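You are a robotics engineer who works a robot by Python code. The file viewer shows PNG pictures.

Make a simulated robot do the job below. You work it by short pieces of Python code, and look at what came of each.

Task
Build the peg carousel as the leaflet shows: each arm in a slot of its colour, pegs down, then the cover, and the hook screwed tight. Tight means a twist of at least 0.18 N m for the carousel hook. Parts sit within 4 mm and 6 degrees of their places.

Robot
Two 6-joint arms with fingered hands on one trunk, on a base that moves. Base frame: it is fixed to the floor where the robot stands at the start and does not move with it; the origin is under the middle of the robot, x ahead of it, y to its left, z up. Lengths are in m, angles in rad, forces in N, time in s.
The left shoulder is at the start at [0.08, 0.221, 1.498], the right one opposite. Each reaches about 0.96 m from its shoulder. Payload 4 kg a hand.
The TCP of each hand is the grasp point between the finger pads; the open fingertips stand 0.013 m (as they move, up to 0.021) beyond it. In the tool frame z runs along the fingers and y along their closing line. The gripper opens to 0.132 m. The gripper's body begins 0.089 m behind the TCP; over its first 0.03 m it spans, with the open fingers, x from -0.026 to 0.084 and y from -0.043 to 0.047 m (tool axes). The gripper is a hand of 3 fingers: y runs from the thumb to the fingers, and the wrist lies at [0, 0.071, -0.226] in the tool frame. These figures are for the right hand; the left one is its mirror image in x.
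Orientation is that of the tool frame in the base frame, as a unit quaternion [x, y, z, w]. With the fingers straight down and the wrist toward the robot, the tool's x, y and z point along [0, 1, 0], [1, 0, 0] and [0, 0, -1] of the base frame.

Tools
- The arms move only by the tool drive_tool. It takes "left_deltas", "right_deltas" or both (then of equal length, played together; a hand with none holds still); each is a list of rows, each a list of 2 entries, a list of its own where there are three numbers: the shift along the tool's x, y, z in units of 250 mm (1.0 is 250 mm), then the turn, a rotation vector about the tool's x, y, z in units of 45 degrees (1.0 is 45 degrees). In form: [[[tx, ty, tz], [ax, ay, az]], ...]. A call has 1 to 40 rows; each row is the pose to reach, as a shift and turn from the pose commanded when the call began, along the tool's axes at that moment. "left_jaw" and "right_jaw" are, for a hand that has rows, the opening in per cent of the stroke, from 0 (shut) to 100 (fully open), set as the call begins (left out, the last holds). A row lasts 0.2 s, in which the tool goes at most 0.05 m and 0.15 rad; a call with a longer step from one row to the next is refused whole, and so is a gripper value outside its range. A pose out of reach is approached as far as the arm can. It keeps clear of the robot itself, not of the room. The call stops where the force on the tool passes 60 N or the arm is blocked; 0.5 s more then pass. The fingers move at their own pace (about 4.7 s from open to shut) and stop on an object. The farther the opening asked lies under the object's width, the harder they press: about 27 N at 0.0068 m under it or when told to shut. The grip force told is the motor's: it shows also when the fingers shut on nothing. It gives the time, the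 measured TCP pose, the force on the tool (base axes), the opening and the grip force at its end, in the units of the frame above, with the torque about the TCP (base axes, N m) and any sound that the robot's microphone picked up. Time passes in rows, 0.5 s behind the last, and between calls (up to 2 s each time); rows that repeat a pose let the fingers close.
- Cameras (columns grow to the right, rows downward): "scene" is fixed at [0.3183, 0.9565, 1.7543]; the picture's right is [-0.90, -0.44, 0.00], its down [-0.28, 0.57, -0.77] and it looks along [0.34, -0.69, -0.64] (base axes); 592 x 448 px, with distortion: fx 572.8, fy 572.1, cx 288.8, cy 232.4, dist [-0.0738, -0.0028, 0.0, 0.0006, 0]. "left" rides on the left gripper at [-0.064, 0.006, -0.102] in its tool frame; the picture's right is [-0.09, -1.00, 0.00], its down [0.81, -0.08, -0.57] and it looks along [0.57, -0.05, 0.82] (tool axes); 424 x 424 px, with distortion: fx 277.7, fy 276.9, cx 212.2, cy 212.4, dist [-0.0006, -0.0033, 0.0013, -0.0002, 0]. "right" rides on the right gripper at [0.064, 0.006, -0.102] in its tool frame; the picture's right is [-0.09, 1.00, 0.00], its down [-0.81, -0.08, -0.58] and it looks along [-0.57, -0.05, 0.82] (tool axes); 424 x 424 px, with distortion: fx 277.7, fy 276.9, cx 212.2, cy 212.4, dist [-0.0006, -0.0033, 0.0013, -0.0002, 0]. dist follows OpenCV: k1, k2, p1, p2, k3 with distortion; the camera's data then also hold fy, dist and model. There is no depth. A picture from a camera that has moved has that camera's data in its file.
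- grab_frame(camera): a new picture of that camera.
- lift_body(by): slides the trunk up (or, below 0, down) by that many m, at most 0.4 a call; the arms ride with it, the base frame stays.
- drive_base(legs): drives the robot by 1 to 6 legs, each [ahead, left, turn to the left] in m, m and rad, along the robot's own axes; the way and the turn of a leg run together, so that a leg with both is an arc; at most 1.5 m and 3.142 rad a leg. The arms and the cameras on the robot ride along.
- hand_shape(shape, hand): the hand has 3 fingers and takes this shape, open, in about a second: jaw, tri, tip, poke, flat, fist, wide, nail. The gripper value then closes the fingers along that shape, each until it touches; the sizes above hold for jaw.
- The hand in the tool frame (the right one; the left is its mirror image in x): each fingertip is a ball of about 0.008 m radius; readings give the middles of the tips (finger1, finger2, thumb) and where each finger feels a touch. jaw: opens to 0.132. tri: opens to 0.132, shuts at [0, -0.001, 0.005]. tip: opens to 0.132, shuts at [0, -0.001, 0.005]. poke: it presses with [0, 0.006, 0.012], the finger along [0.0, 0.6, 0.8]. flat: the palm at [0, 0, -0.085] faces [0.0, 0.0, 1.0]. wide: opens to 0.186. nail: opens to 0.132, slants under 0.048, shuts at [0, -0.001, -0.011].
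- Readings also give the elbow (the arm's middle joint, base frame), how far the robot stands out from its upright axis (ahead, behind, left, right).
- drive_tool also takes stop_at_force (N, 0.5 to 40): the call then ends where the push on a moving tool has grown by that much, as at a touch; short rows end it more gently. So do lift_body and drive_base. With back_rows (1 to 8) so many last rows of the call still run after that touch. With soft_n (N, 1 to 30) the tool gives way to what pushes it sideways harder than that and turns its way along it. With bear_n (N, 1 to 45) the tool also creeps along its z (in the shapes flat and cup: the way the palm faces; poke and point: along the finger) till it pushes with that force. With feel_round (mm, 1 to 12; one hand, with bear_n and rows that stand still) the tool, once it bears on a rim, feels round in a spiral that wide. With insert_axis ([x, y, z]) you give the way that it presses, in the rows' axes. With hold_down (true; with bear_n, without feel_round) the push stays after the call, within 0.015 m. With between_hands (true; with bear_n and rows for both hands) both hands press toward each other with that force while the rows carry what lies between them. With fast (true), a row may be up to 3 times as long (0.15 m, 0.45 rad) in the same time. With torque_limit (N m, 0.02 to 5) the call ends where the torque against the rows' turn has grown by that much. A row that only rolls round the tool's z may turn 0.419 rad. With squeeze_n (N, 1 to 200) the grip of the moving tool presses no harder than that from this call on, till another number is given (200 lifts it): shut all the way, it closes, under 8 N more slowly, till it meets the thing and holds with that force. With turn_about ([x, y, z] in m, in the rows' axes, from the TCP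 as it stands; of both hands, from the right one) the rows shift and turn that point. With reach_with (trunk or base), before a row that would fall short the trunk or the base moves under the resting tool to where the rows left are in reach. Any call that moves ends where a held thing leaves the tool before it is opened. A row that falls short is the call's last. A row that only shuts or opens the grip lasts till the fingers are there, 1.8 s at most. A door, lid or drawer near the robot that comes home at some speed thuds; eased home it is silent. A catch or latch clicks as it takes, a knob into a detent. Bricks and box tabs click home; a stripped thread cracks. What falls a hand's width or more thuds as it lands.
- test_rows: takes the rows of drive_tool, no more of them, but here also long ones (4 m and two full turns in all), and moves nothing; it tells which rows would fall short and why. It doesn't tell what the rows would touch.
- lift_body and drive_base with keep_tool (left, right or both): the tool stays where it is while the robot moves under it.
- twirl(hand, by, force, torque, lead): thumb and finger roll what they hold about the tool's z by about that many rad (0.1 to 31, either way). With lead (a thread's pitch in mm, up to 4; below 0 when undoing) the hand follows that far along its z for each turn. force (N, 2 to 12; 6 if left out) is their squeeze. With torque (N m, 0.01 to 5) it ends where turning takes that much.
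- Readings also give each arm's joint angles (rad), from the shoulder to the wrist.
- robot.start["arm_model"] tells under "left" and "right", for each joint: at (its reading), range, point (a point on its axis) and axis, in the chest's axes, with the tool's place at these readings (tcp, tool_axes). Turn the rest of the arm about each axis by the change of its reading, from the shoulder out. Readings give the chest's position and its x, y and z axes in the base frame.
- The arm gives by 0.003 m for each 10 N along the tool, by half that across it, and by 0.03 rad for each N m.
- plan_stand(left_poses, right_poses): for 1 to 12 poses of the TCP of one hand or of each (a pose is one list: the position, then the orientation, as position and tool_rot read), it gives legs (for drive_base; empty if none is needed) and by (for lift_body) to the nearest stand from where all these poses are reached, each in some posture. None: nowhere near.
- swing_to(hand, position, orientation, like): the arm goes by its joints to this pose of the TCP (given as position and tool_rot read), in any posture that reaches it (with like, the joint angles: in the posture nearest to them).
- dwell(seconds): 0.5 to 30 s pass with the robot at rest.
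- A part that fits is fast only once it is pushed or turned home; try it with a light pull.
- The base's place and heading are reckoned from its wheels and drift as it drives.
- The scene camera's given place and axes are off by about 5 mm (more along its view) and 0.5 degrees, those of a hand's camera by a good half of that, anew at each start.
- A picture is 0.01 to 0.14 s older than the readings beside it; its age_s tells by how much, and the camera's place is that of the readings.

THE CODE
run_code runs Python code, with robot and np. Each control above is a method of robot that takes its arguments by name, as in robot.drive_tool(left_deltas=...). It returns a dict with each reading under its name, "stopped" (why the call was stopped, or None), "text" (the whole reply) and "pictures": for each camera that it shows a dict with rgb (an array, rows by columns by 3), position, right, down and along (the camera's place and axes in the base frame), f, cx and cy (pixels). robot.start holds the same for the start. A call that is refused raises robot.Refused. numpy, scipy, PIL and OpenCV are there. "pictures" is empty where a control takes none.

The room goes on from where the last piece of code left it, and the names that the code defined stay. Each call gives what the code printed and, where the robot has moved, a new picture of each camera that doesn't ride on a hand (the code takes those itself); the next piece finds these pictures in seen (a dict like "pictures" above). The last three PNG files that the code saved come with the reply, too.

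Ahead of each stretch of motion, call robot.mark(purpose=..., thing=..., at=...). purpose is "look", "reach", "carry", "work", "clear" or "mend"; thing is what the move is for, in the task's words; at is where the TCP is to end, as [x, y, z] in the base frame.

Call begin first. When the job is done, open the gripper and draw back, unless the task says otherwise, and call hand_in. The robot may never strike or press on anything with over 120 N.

Request:
begin()

```text
The code runs in /workdir/runs/start0.
clock: 0.0
left_position: [0.7284, 0.2198, 0.9864]
left_tool_rot: [0.685, 0.685, 0.174, 0.175]
left_force: [-0.2, 0.7, 0.1]
left_torque: [0.0, -0.01, -0.03]
left_opening: 0.1322
left_grip_force: 0.1
left_shape: jaw
left_fingertips: [[-0.0123, 0.0742, 0.0047], [0.0121, 0.0738, 0.0051], [0.0001, -0.0749, 0.0038]]
left_joint angles: [0.0, 0.637, 0.0, 1.051, 0.0, -1.883, 0.0]
left_elbow: [0.3326, 0.2202, 1.2211]
right_position: [0.6694, -0.1337, 0.9844]
right_tool_rot: [0.707, 0.707, 0.0, 0.0]
right_force: [-0.9, 0.2, -0.1]
right_torque: [0.03, 0.0, -0.01]
right_opening: 0.1318
right_grip_force: 0.0
right_shape: jaw
right_fingertips: [[0.0114, 0.0738, 0.0049], [-0.0119, 0.074, 0.0052], [0.0003, -0.0749, 0.0035]]
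right_joint angles: [-0.133, 1.018, 0.0, 0.309, 0.093, -2.016, 0.141]
right_elbow: [0.415, -0.1763, 1.3331]
trunk travel left (down, up): [-0.75, 0.09]
robot x, y, heading: [0.0002, 0.0002, -0.003]
stands out: [0.807, 0.29, 0.293, 0.301]
chest position: [0.006, 0.0002, 1.4984]
chest axes: [[1.0, 0.0, -0.0039], [0.0, 1.0, -0.0003], [0.0039, 0.0003, 1.0]]
at 0 s; pictures: scene
```

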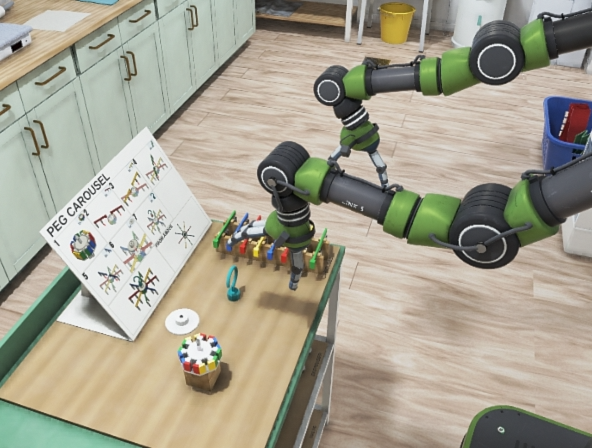

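```python
from PIL import Image
import cv2, json
print(robot.start.keys())
print(robot.start['arm_model'])
def save(p,name,s=2,crop=None):
    a=p['rgb'] if isinstance(p,dict) else p
    im=Image.fromarray(np.asarray(a).astype(np.uint8))
    if crop: im=im.crop(crop)
    im=im.resize((int(im.width*s),int(im.height*s)),Image.LANCZOS)
    im.save(name)
P={}
for c in ['scene','left','right']:
    r=robot.grab_frame(camera=c)
    P[c]=r['pictures'][c]
    print({k:v for k,v in P[c].items() if k!='rgb'})
    save(P[c],c+'.png',2.4)
```

```text
dict_keys(['stopped', 'text', 'clock', 'left_position', 'left_tool_rot', 'left_force', 'left_torque', 'left_opening', 'left_grip_force', 'left_shape', 'left_fingertips', 'left_joint angles', 'left_elbow', 'right_position', 'right_tool_rot', 'right_force', 'right_torque', 'right_opening', 'right_grip_force', 'right_shape', 'right_fingertips', 'right_joint angles', 'right_elbow', 'trunk travel left (down, up)', 'robot x, y, heading', 'stands out', 'chest position', 'chest axes', 'pictures', 'arm_model'])
{'left': {'at': [-0.00017, 0.63722, 0.0, 1.05139, -0.00017, -1.88391, -0.00017], 'range': [[-1.8675, 1.8675], [-1.15192, 2.16421], [0.0, 0.0], [0.03491, 2.56563], [-2.86234, 2.86234], [-2.00713, 2.00713], [-3.00197, 3.00197]], 'point': [[0.0737, 0.2204, 0.1041], [0.0741, 0.2204, 0.0005], [0.1414, 0.2204, -0.0897], [0.3288, 0.2205, -0.2773], [0.4421, 0.2205, -0.3017], [0.6729, 0.2204, -0.2735], [0.6596, 0.2205, -0.3422]], 'axis': [[-0.0039, -0.0003, 1.0], [-0.0001, -1.0, -0.0003], [0.0, 0.0, 0.0], [-0.0001, -1.0, -0.0003], [-0.9926, 0.0001, -0.1214], [-0.0001, -1.0, -0.0004], [0.1903, -0.0004, 0.9817]], 'slides': [False, False, False, False, False, False, False], 'tcp': [0.7206, 0.2205, -0.5051], 'tool_axes': [[0.0003, 1.0, 0.0003], [0.8744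, -0.0004, 0.4853], [0.4853, 0.0001, -0.8744]]}, 'right': {'at': [-0.13195, 1.01753, 0.0, 0.30892, 0.09338, -2.01638, 0.14172], 'range': [[-1.8675, 1.8675], [-1.15192, 2.16421], [0.0, 0.0], [0.03491, 2.56563], [-2.86234, 2.86234], [-2.00713, 2.00713], [-3.00197, 3.00197]], 'point': [[0.0737, -0.2213, 0.104], [0.0741, -0.2212, 0.0004], [0.1692, -0.2086, -0.0584], [0.4108, -0.1766, -0.1631], [0.5072, -0.1638, -0.226], [0.7311, -0.1341, -0.2814], [0.6865, -0.1341, -0.3353]], 'axis': [[0.0039, 0.0003, -1.0], [0.1315, -0.9913, 0.0003], [0.0, 0.0, 0.0], [0.1315, -0.9913, 0.0003], [0.9628, 0.1277, -0.2382], [0.1089, -0.9899, -0.0903], [-0.6381, 0.0, -0.7699]], 'slides': [False, False, False, False, False, False, False], 'tcp': [0.6618, -0.1341, -0.5074], 'tool_axes': [[-0.0001, 1.0, 0.0001], [1.0, 0.0001, 0.0061], [0.0061, 0.0001, -1.0]]}}
{'position': array([0.3183, 0.9565, 1.7543]), 'right': array([-0.8983, -0.4393,  0.    ]), 'down': array([-0.2812,  0.5749, -0.7684]), 'along': array([ 0.3376, -0.6903, -0.64  ]), 'f': 572.8, 'cx': 288.8, 'cy': 232.4, 'fy': 572.1, 'dist': array([-0.0738, -0.0028,  0.    ,  0.0006,  0.    ]), 'model': 'radial', 'age_s': 0.114}
{'position': array([0.6834, 0.1576, 1.078 ]), 'right': array([-0.8746, -0.0935, -0.4757]), 'down': array([-0.3418,  0.8147,  0.4683]), 'along': array([ 0.3438,  0.5722, -0.7446]), 'f': 277.7, 'cx': 212.2, 'cy': 212.4, 'fy': 276.9, 'dist': array([-0.0006, -0.0033,  0.0013, -0.0002,  0.    ]), 'model': 'radial', 'age_s': 0.107}
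{'position': array([ 0.6765, -0.0707,  1.0868]), 'right': array([ 0.9957, -0.0928, -0.0019]), 'down': array([-0.0748, -0.814 ,  0.5761]), 'along': array([-0.055 , -0.5735, -0.8174]), 'f': 277.7, 'cx': 212.2, 'cy': 212.4, 'fy': 276.9, 'dist': array([-0.0006, -0.0033,  0.0013, -0.0002,  0.    ]), 'model': 'radial', 'age_s': 0.095}
at 0 s; pictures: scene.png, left.png, right.png
```

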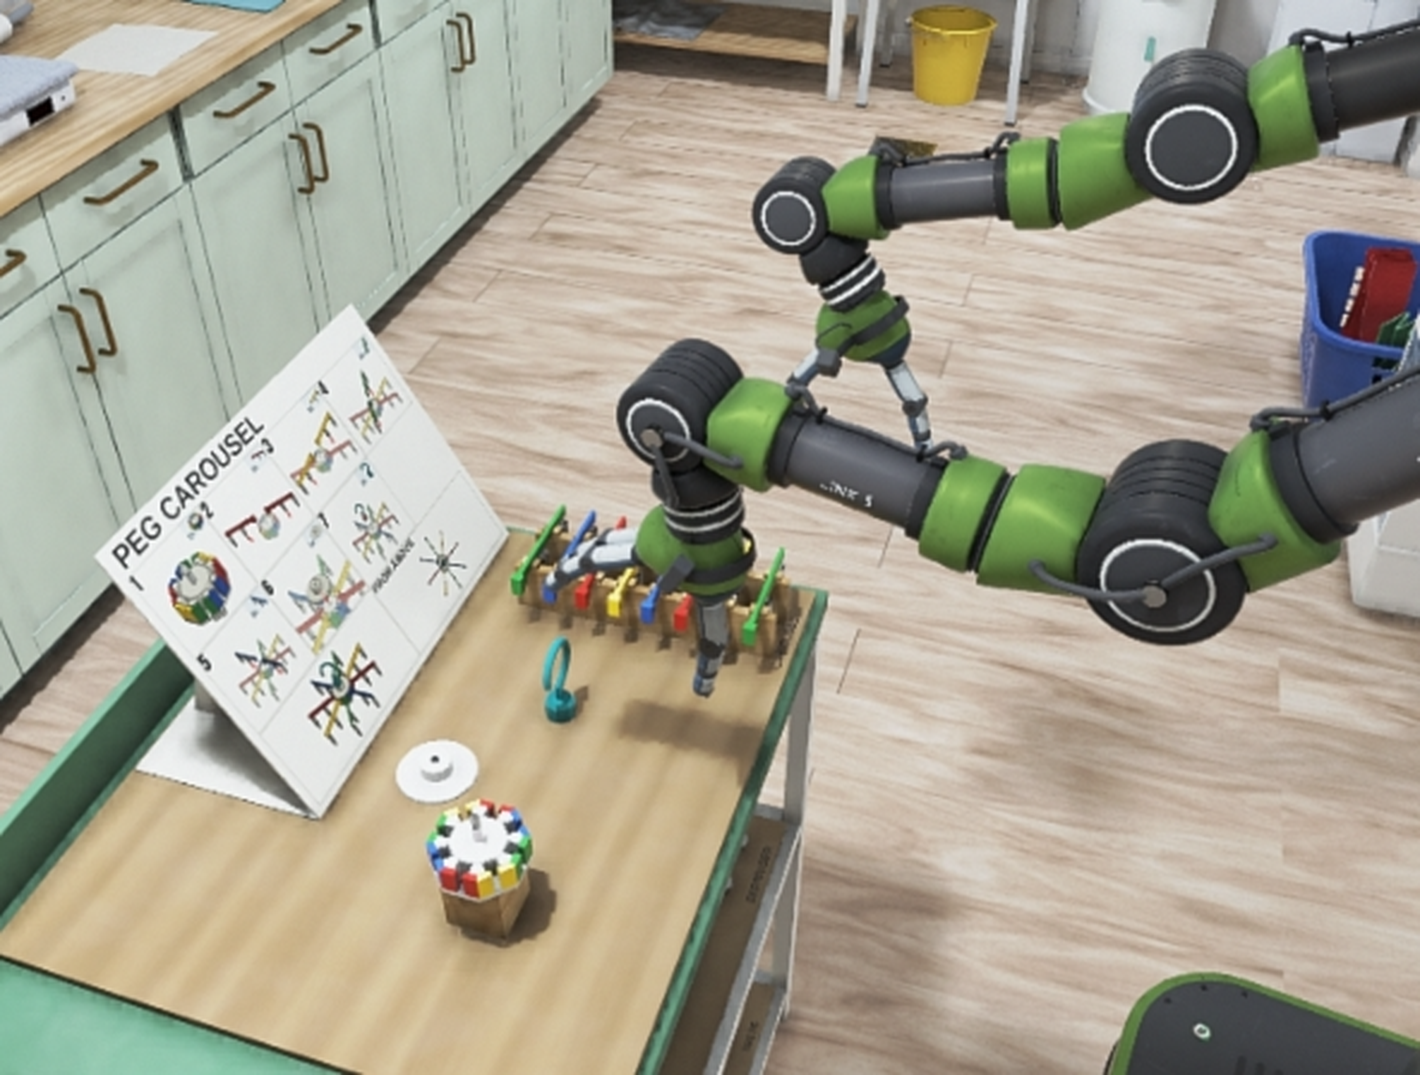

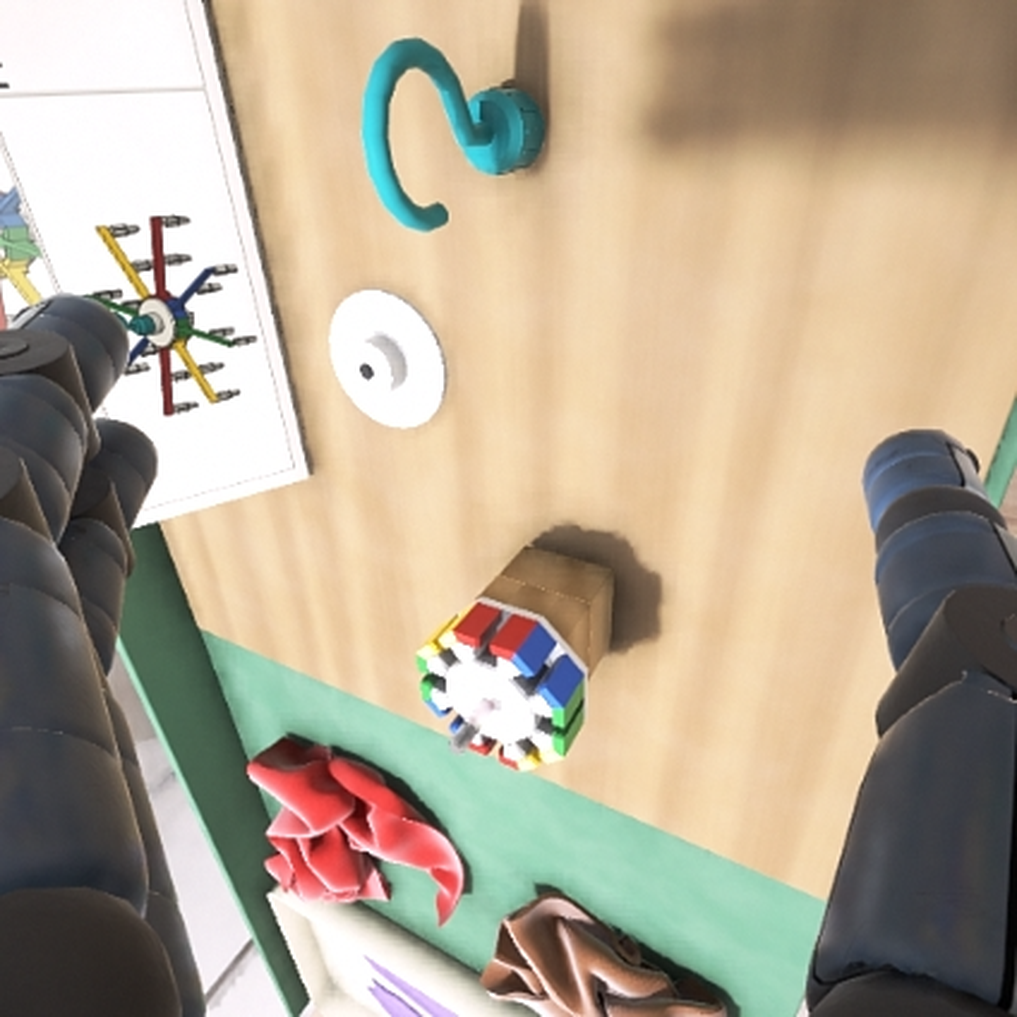

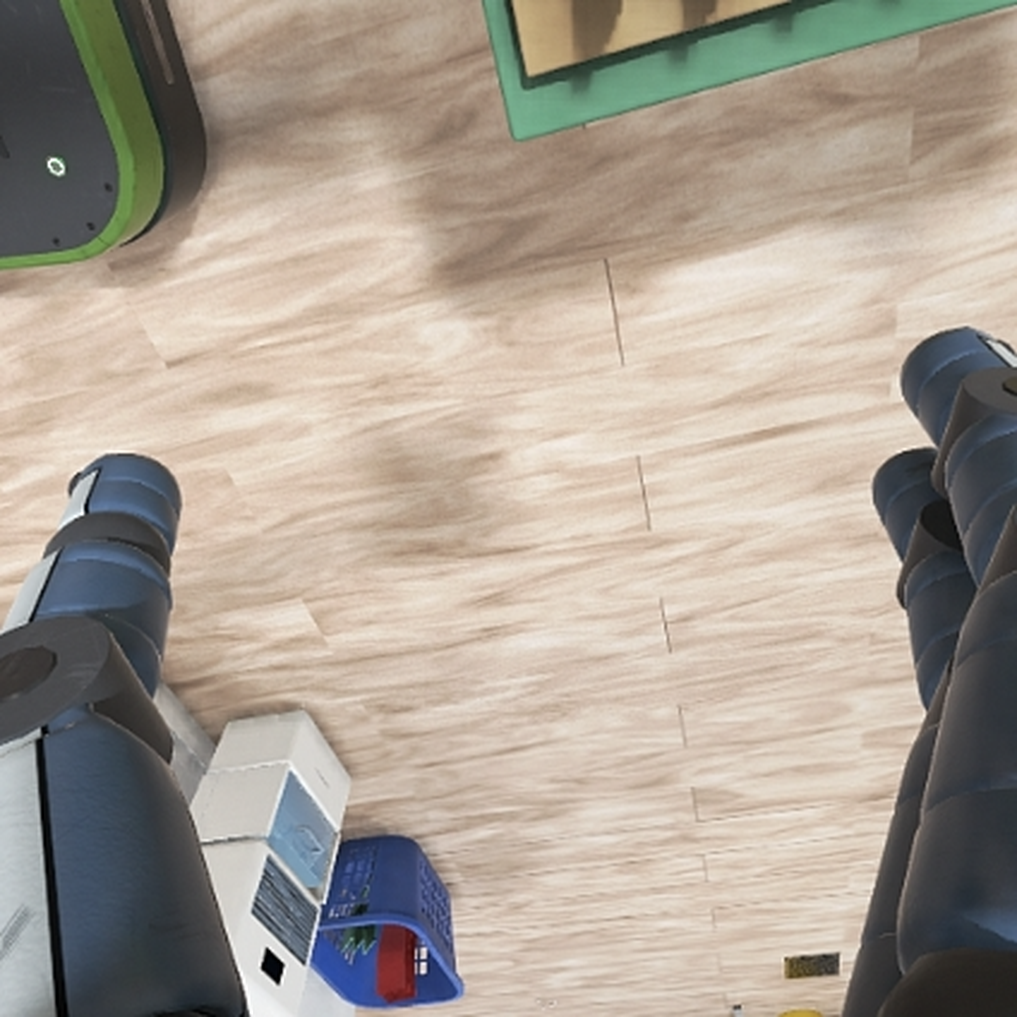

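```python
def grab(c,n=4):
    ps=[robot.grab_frame(camera=c)['pictures'][c] for _ in range(n)]
    p=dict(ps[-1]); p['rgb']=np.mean([q['rgb'].astype(float) for q in ps],0).round().astype(np.uint8)
    return p
S0=grab('scene',8); L0=grab('left',6)
save(S0,'a.png',6,(30,120,220,345))
save(S0,'b.png',8,(195,195,350,310))
save(S0,'c.png',9,(150,295,260,400))
```

```text
at 0 s; pictures: a.png, b.png, c.png
```

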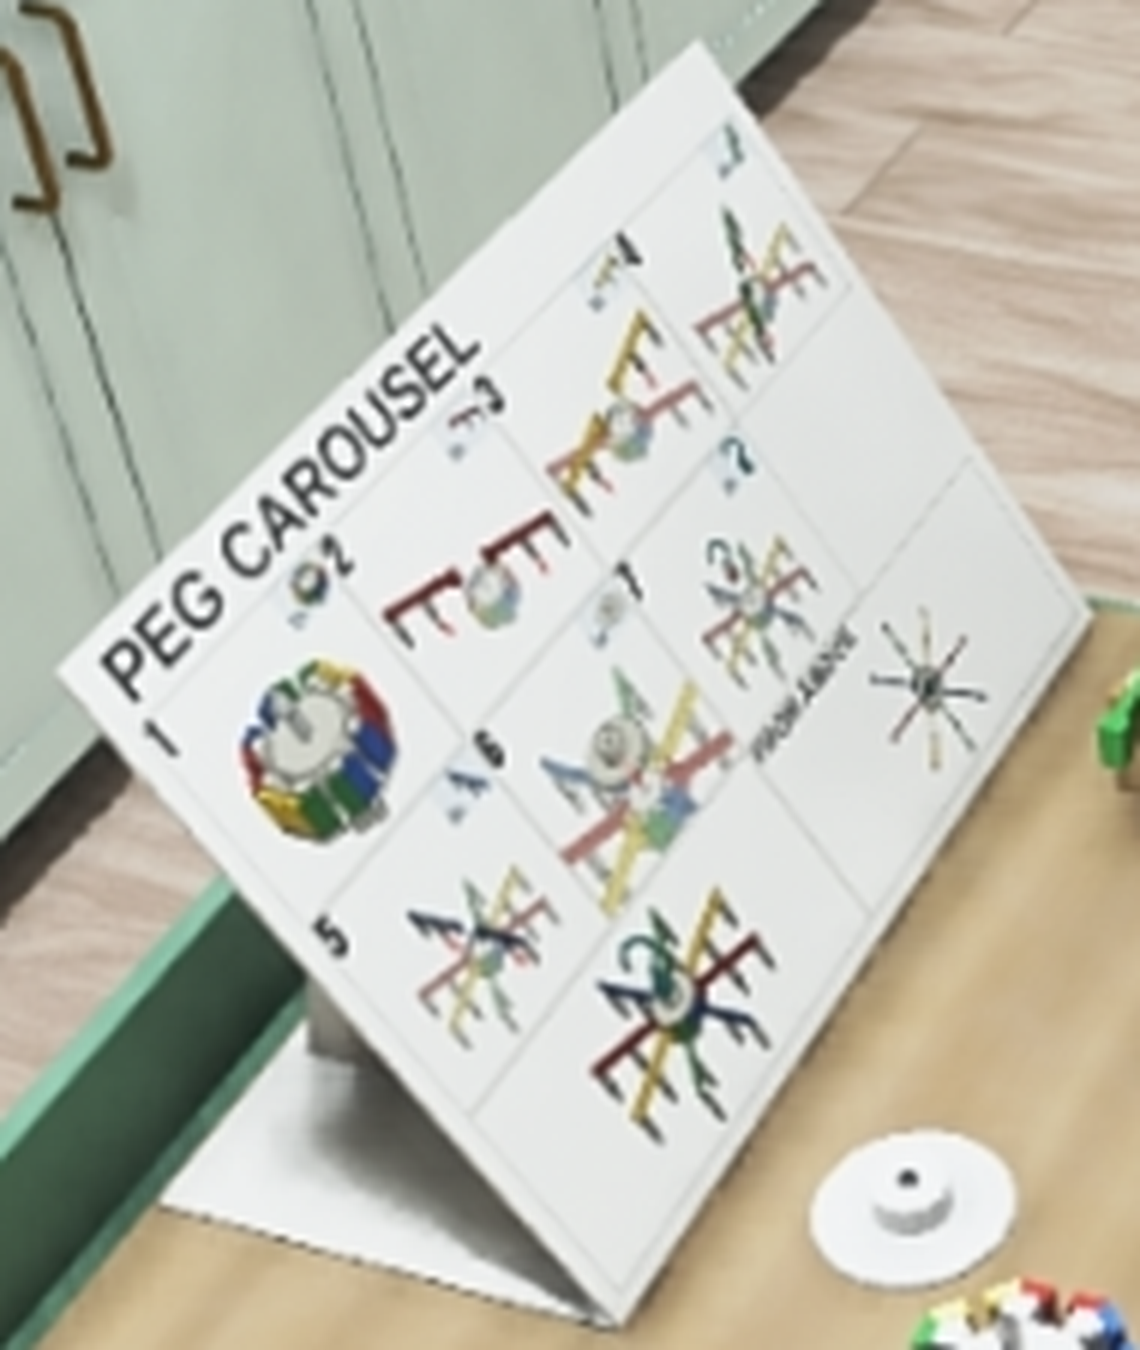

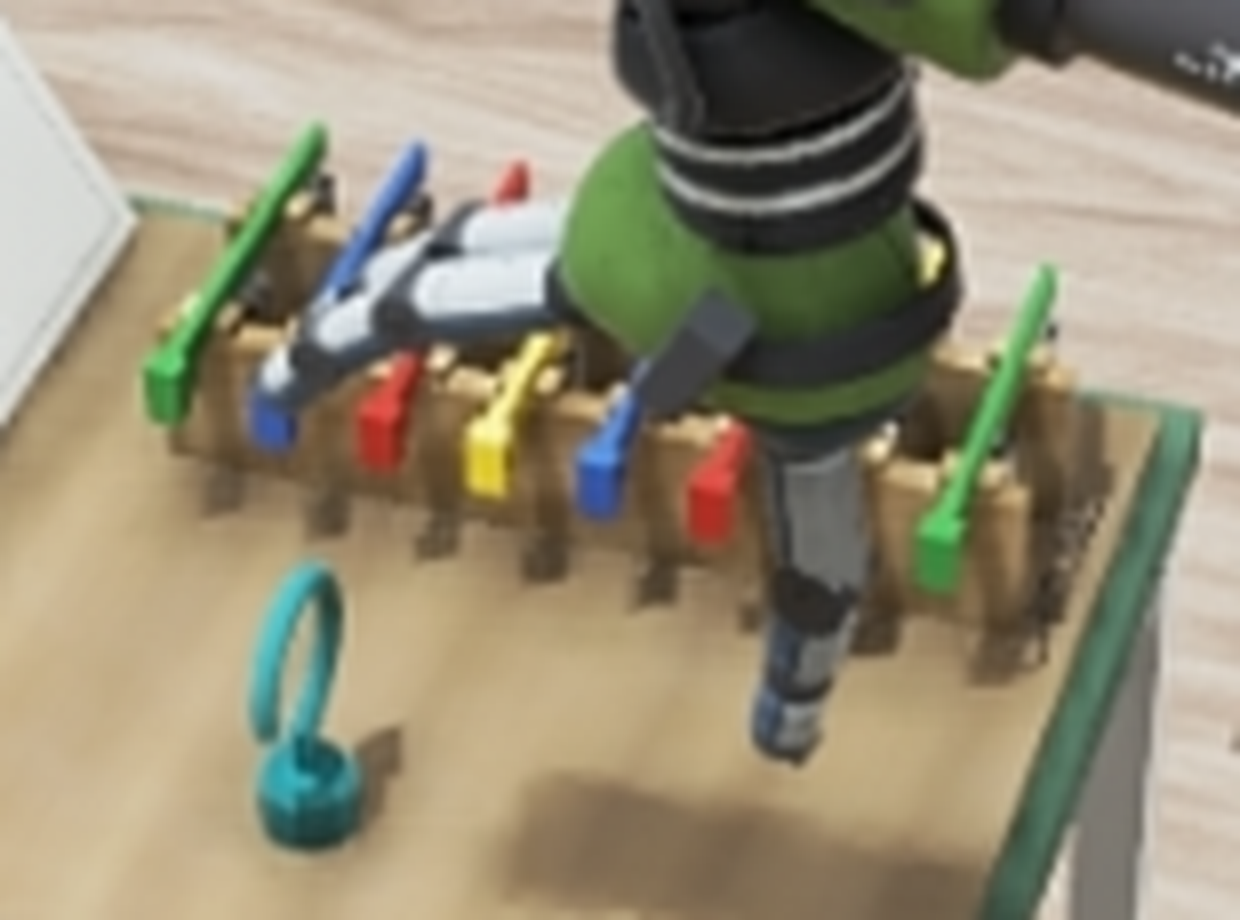

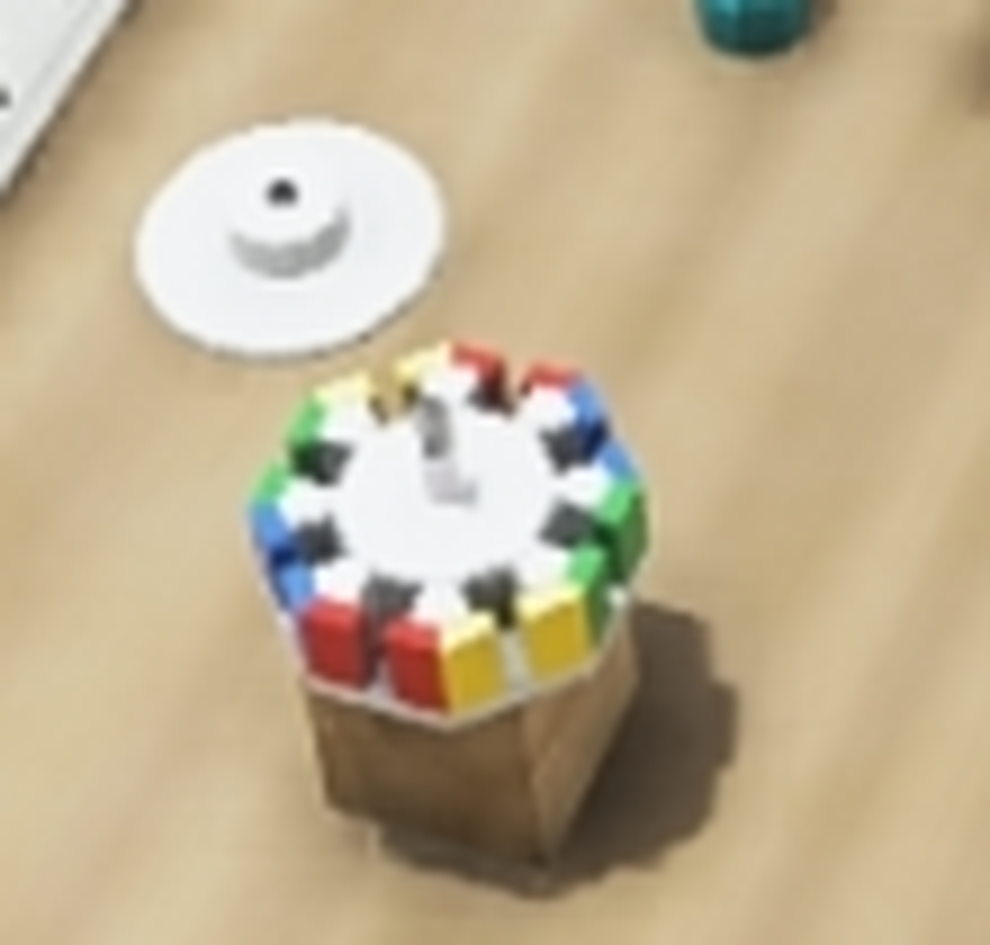

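```python
src=np.float32([[30+57/6,120+668/6],[30+697/6,120+40/6],[30+1093/6,120+617/6],[30+622/6,120+1325/6]])-0.5
W,H=1400,1100
M=cv2.getPerspectiveTransform(src,np.float32([[0,0],[W,0],[W,H],[0,H]]))
save(cv2.warpPerspective(S0['rgb'],M,(W,H),flags=cv2.INTER_CUBIC),'a.png',1)
save(L0,'b.png',9,(160,210,290,335))
save(L0,'c.png',6,(120,0,260,190))
```

```text
at 0 s; pictures: a.png, b.png, c.png
```

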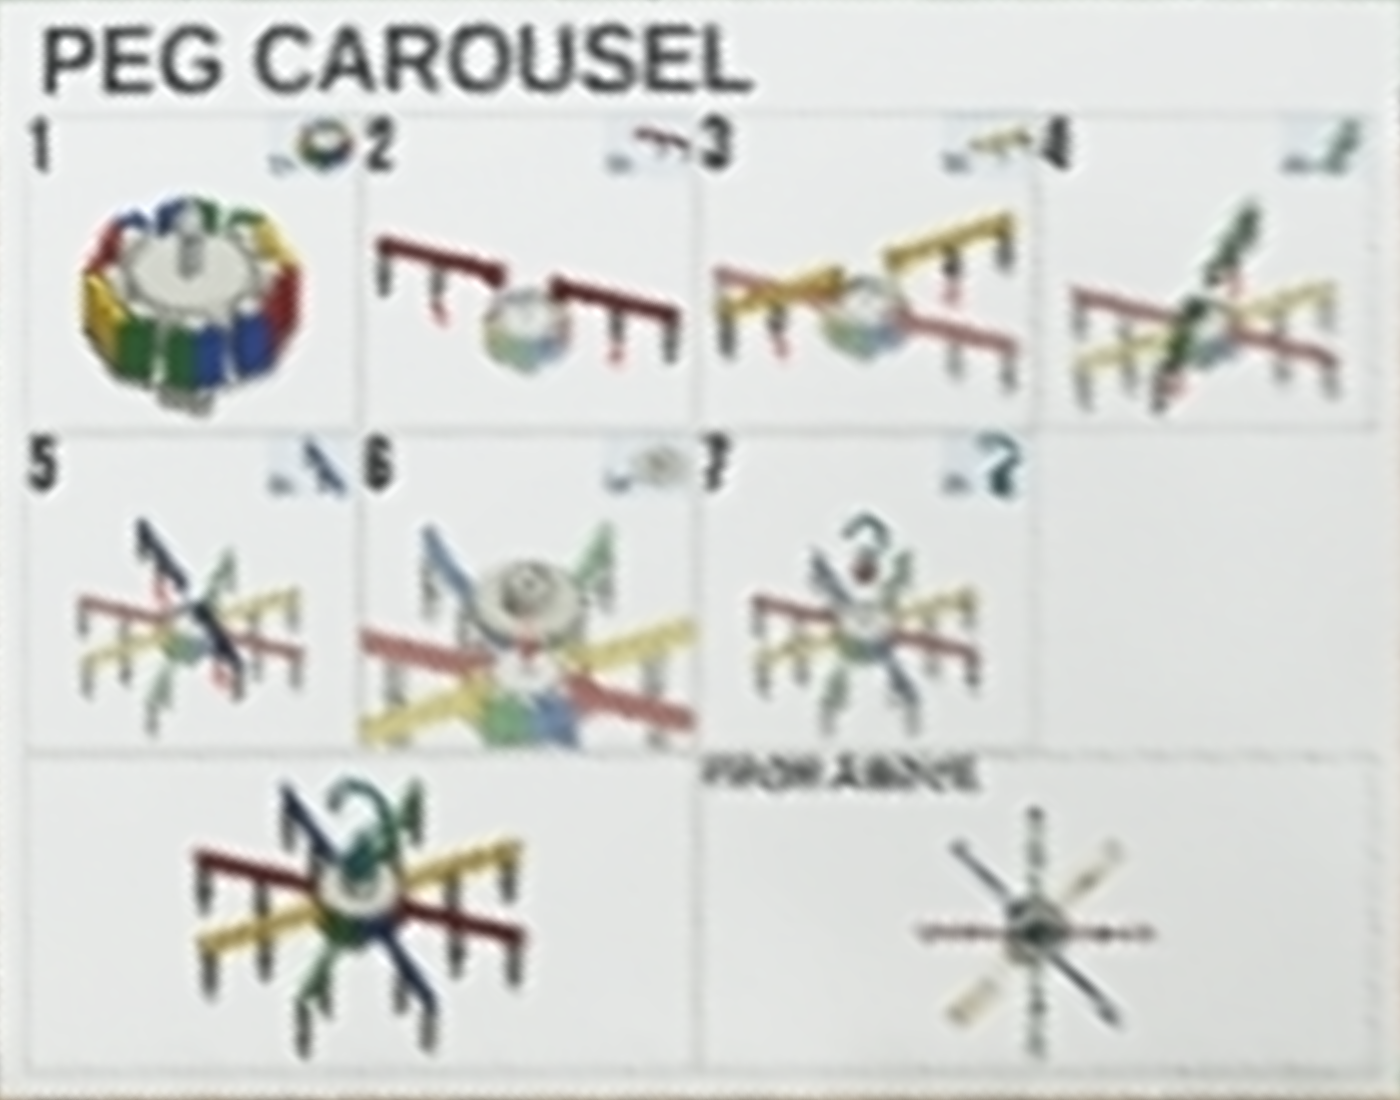

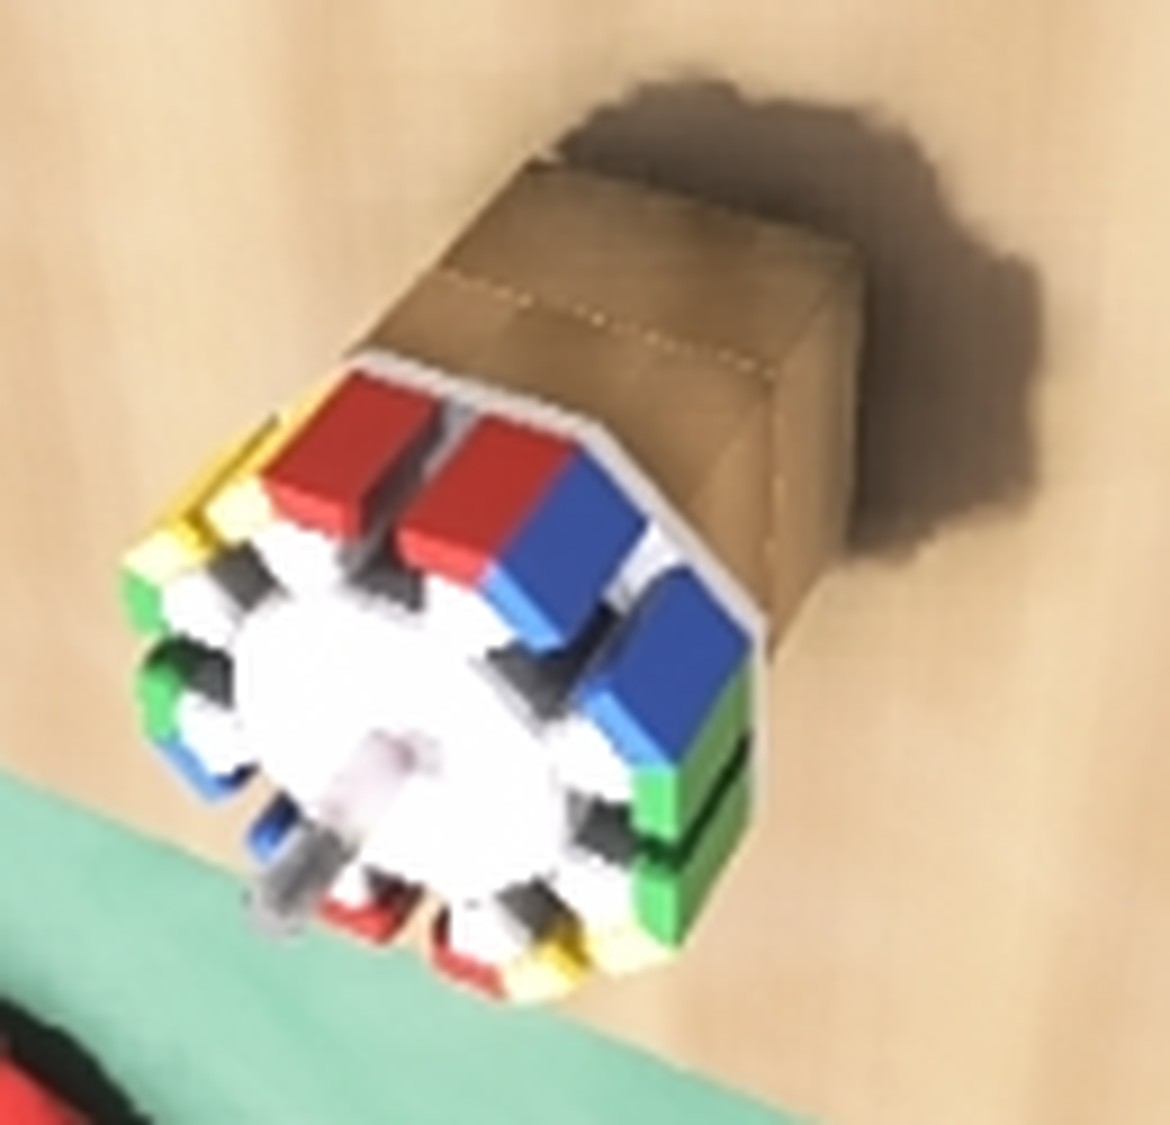

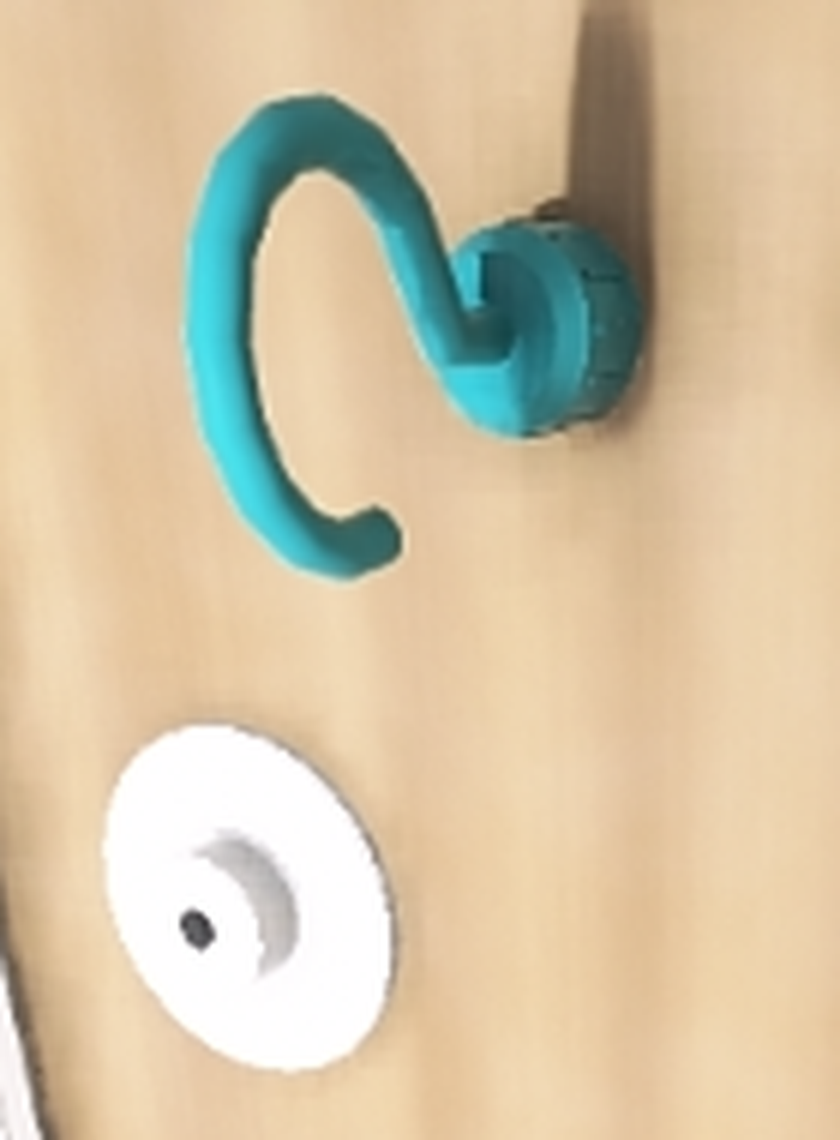

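```python
from scipy.spatial.transform import Rotation as Rot, Slerp
from scipy.optimize import least_squares
np.set_printoptions(precision=4,suppress=True,linewidth=150)
def camR(p):
    R=np.array([p['right'],p['down'],p['along']]).T
    u,_,vt=np.linalg.svd(R); return u@vt
def Kof(p): return np.array([[p['f'],0,p['cx']],[0,p['fy'],p['cy']],[0,0,1.]])
def ray(p,uv):
    n=cv2.undistortPoints(np.array([[uv]],float),Kof(p),np.array(p['dist'],float))[0,0]
    d=camR(p)@np.array([n[0],n[1],1]); return np.array(p['position'],float),d/np.linalg.norm(d)
def proj(p,X):
    X=np.atleast_2d(X); Xc=(X-p['position'])@camR(p)
    x=Xc[:,0]/Xc[:,2];y=Xc[:,1]/Xc[:,2];k1,k2,p1,p2,k3=p['dist'];r2=x*x+y*y
    g=1+k1*r2+k2*r2*r2
    xd=x*g+2*p1*x*y+p2*(r2+2*x*x); yd=y*g+p1*(r2+2*y*y)+2*p2*x*y
    return np.stack([p['f']*xd+p['cx'],p['fy']*yd+p['cy']],1)
def onz(p,uv,z):
    o,d=ray(p,uv); return o+d*(z-o[2])/d[2]
def tri(*obs):
    A=np.zeros((3,3));b=np.zeros(3);rs=[ray(p,uv) for p,uv in obs]
    for o,d in rs:
        Q=np.eye(3)-np.outer(d,d);A+=Q;b+=Q@o
    X=np.linalg.solve(A,b)
    return X,[round(float(np.linalg.norm(np.cross(X-o,d))),4) for o,d in rs]
def px(x0,y0,s): return lambda X,Y:(x0+X/s-0.5,y0+Y/s-0.5)
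sc=px(150,295,9); lb=px(160,210,9); lc=px(120,0,6); sb=px(195,195,8); sa=px(30,120,6); lf=px(0,0,2.4)
print('cover hole',tri((S0,sc(282,191)),(L0,lc(197,930))))
print('stud top',tri((S0,sc(430,403)),(L0,lb(275,910))))
print('stud base',tri((S0,sc(447,492)),(L0,lb(392,755))))
print('red/blue top corner',tri((S0,sc(582,372)),(L0,lb(493,560))))
print('blue/green top corner',tri((S0,sc(640,478)),(L0,lb(678,765))))
print('green/yel top corner',tri((S0,sc(590,598)),(L0,lb(678,948))))
print('yel/red top corner',tri((S0,sc(443,648)),(L0,lb(510,1000))))
print('red/yel top corner2',tri((S0,sc(450,343)),(L0,lb(258,475))))
print('leaflet corner',tri((S0,sa(622,1325)),(L0,lf(310,476))))
print('hook tip',tri((S0,sb(265,735)),(L0,lc(385,535))))
print('hook stem base',tri((S0,sb(305,775)),(L0,lc(495,335))))
```

```text
cover hole (array([0.8975, 0.3062, 0.8177]), [0.0013, 0.0013])
stud top (array([0.7717, 0.4129, 0.9202]), [0.0026, 0.0026])
stud base (array([0.771 , 0.4135, 0.8927]), [0.0021, 0.0021])
red/blue top corner (array([0.762 , 0.3728, 0.8924]), [0.0028, 0.0028])
blue/green top corner (array([0.7358, 0.3917, 0.8921]), [0.0029, 0.0029])
green/yel top corner (array([0.73  , 0.4229, 0.8918]), [0.002, 0.002])
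yel/red top corner (array([0.7498, 0.4481, 0.8931]), [0.0019, 0.0019])
red/yel top corner2 (array([0.7935, 0.3779, 0.8913]), [0.0019, 0.0019])
leaflet corner (array([0.9574, 0.4011, 0.8049]), [0.0011, 0.0011])
hook tip (array([0.8317, 0.2118, 0.8523]), [0.0017, 0.0017])
hook stem base (array([0.8367, 0.1876, 0.8128]), [0.0009, 0.0009])
at 0 s; pictures: none, as the robot has not moved
```

```python
heads=[(165,368),(272,408),(380,412),(488,432),(598,458),(710,480),(938,532)]
for z in (0.85,0.86,0.87):
    print(z,[onz(S0,sb(*h),z)[:2] for h in heads])
    print('  tips',[onz(S0,sb(*h),z)[:2] for h in [(317,125),(418,145),(520,163),(1047,267)]])
print('rack base',onz(S0,sb(172,452),0.797),onz(S0,sb(1022,630),0.797))
print('table corner',onz(S0,sb(1200,412),0.795),onz(P['right'],lf(515,140),0.795),tri((S0,sb(1200,412)),(P['right'],lf(515,140))))
print('mat corner',tri((S0,sb(1162,412)),(P['right'],lf(527,77))))
print('front edge',onz(S0,lf(660,1074),0.795))
print('leaflet',onz(S0,sa(1093,617),0.803),onz(S0,sa(622,1325),0.803))
def ortho(p,z,x0,x1,y0,y1,res=0.0005):
    xs=np.arange(x1,x0,-res); ys=np.arange(y1,y0,-res)
    Y,X=np.meshgrid(ys,xs)
    uv=proj(p,np.stack([X.ravel(),Y.ravel(),np.full(X.size,z)],1)).reshape(X.shape+(2,)).astype(np.float32)
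    return cv2.remap(p['rgb'],uv[...,0],uv[...,1],cv2.INTER_CUBIC)
save(ortho(S0,0.80,0.5,1.2,-0.15,0.65,0.0007),'a.png',1)
save(np.hstack([ortho(S0,0.892,0.71,0.83,0.353,0.473,0.0002),ortho(L0,0.892,0.71,0.83,0.353,0.473,0.0002)]),'b.png',1)
save(L0,'c.png',10,(30,80,120,185))
```

```text
0.85 [array([0.9425, 0.0874]), array([0.9038, 0.089 ]), array([0.8738, 0.0764]), array([0.8403, 0.0701]), array([0.8054, 0.066 ]), array([0.7712, 0.0601]), array([0.7016, 0.0512])]
  tips [array([ 0.9622, -0.0377]), array([ 0.9276, -0.0429]), array([ 0.8936, -0.049 ]), array([ 0.7212, -0.0747])]
0.86 [array([0.9356, 0.097 ]), array([0.8974, 0.0986]), array([0.8676, 0.0861]), array([0.8345, 0.0799]), array([0.8   , 0.0758]), array([0.7662, 0.07  ]), array([0.6973, 0.0612])]
  tips [array([ 0.9551, -0.0267]), array([ 0.9208, -0.0318]), array([ 0.8872, -0.0379]), array([ 0.7168, -0.0633])]
0.87 [array([0.9287, 0.1066]), array([0.8909, 0.1082]), array([0.8615, 0.0958]), array([0.8288, 0.0897]), array([0.7946, 0.0857]), array([0.7612, 0.0799]), array([0.6931, 0.0712])]
  tips [array([ 0.948 , -0.0157]), array([ 0.9141, -0.0208]), array([ 0.8809, -0.0267]), array([ 0.7123, -0.0519])]
rack base [0.9557 0.0703 0.797 ] [0.6834 0.0268 0.797 ]
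table corner [ 0.6731 -0.0918  0.795 ] [ 0.6749 -0.101   0.795 ] (array([ 0.6756, -0.1016,  0.7863]), [0.0008, 0.0008])
mat corner (array([ 0.6815, -0.0807,  0.8005]), [0.0005, 0.0005])
front edge [0.5796 0.4815 0.795 ]
leaflet [ 1.0225 -0.0171  0.803 ] [0.96   0.3994 0.803 ]
at 0 s; pictures: a.png, b.png, c.png
```

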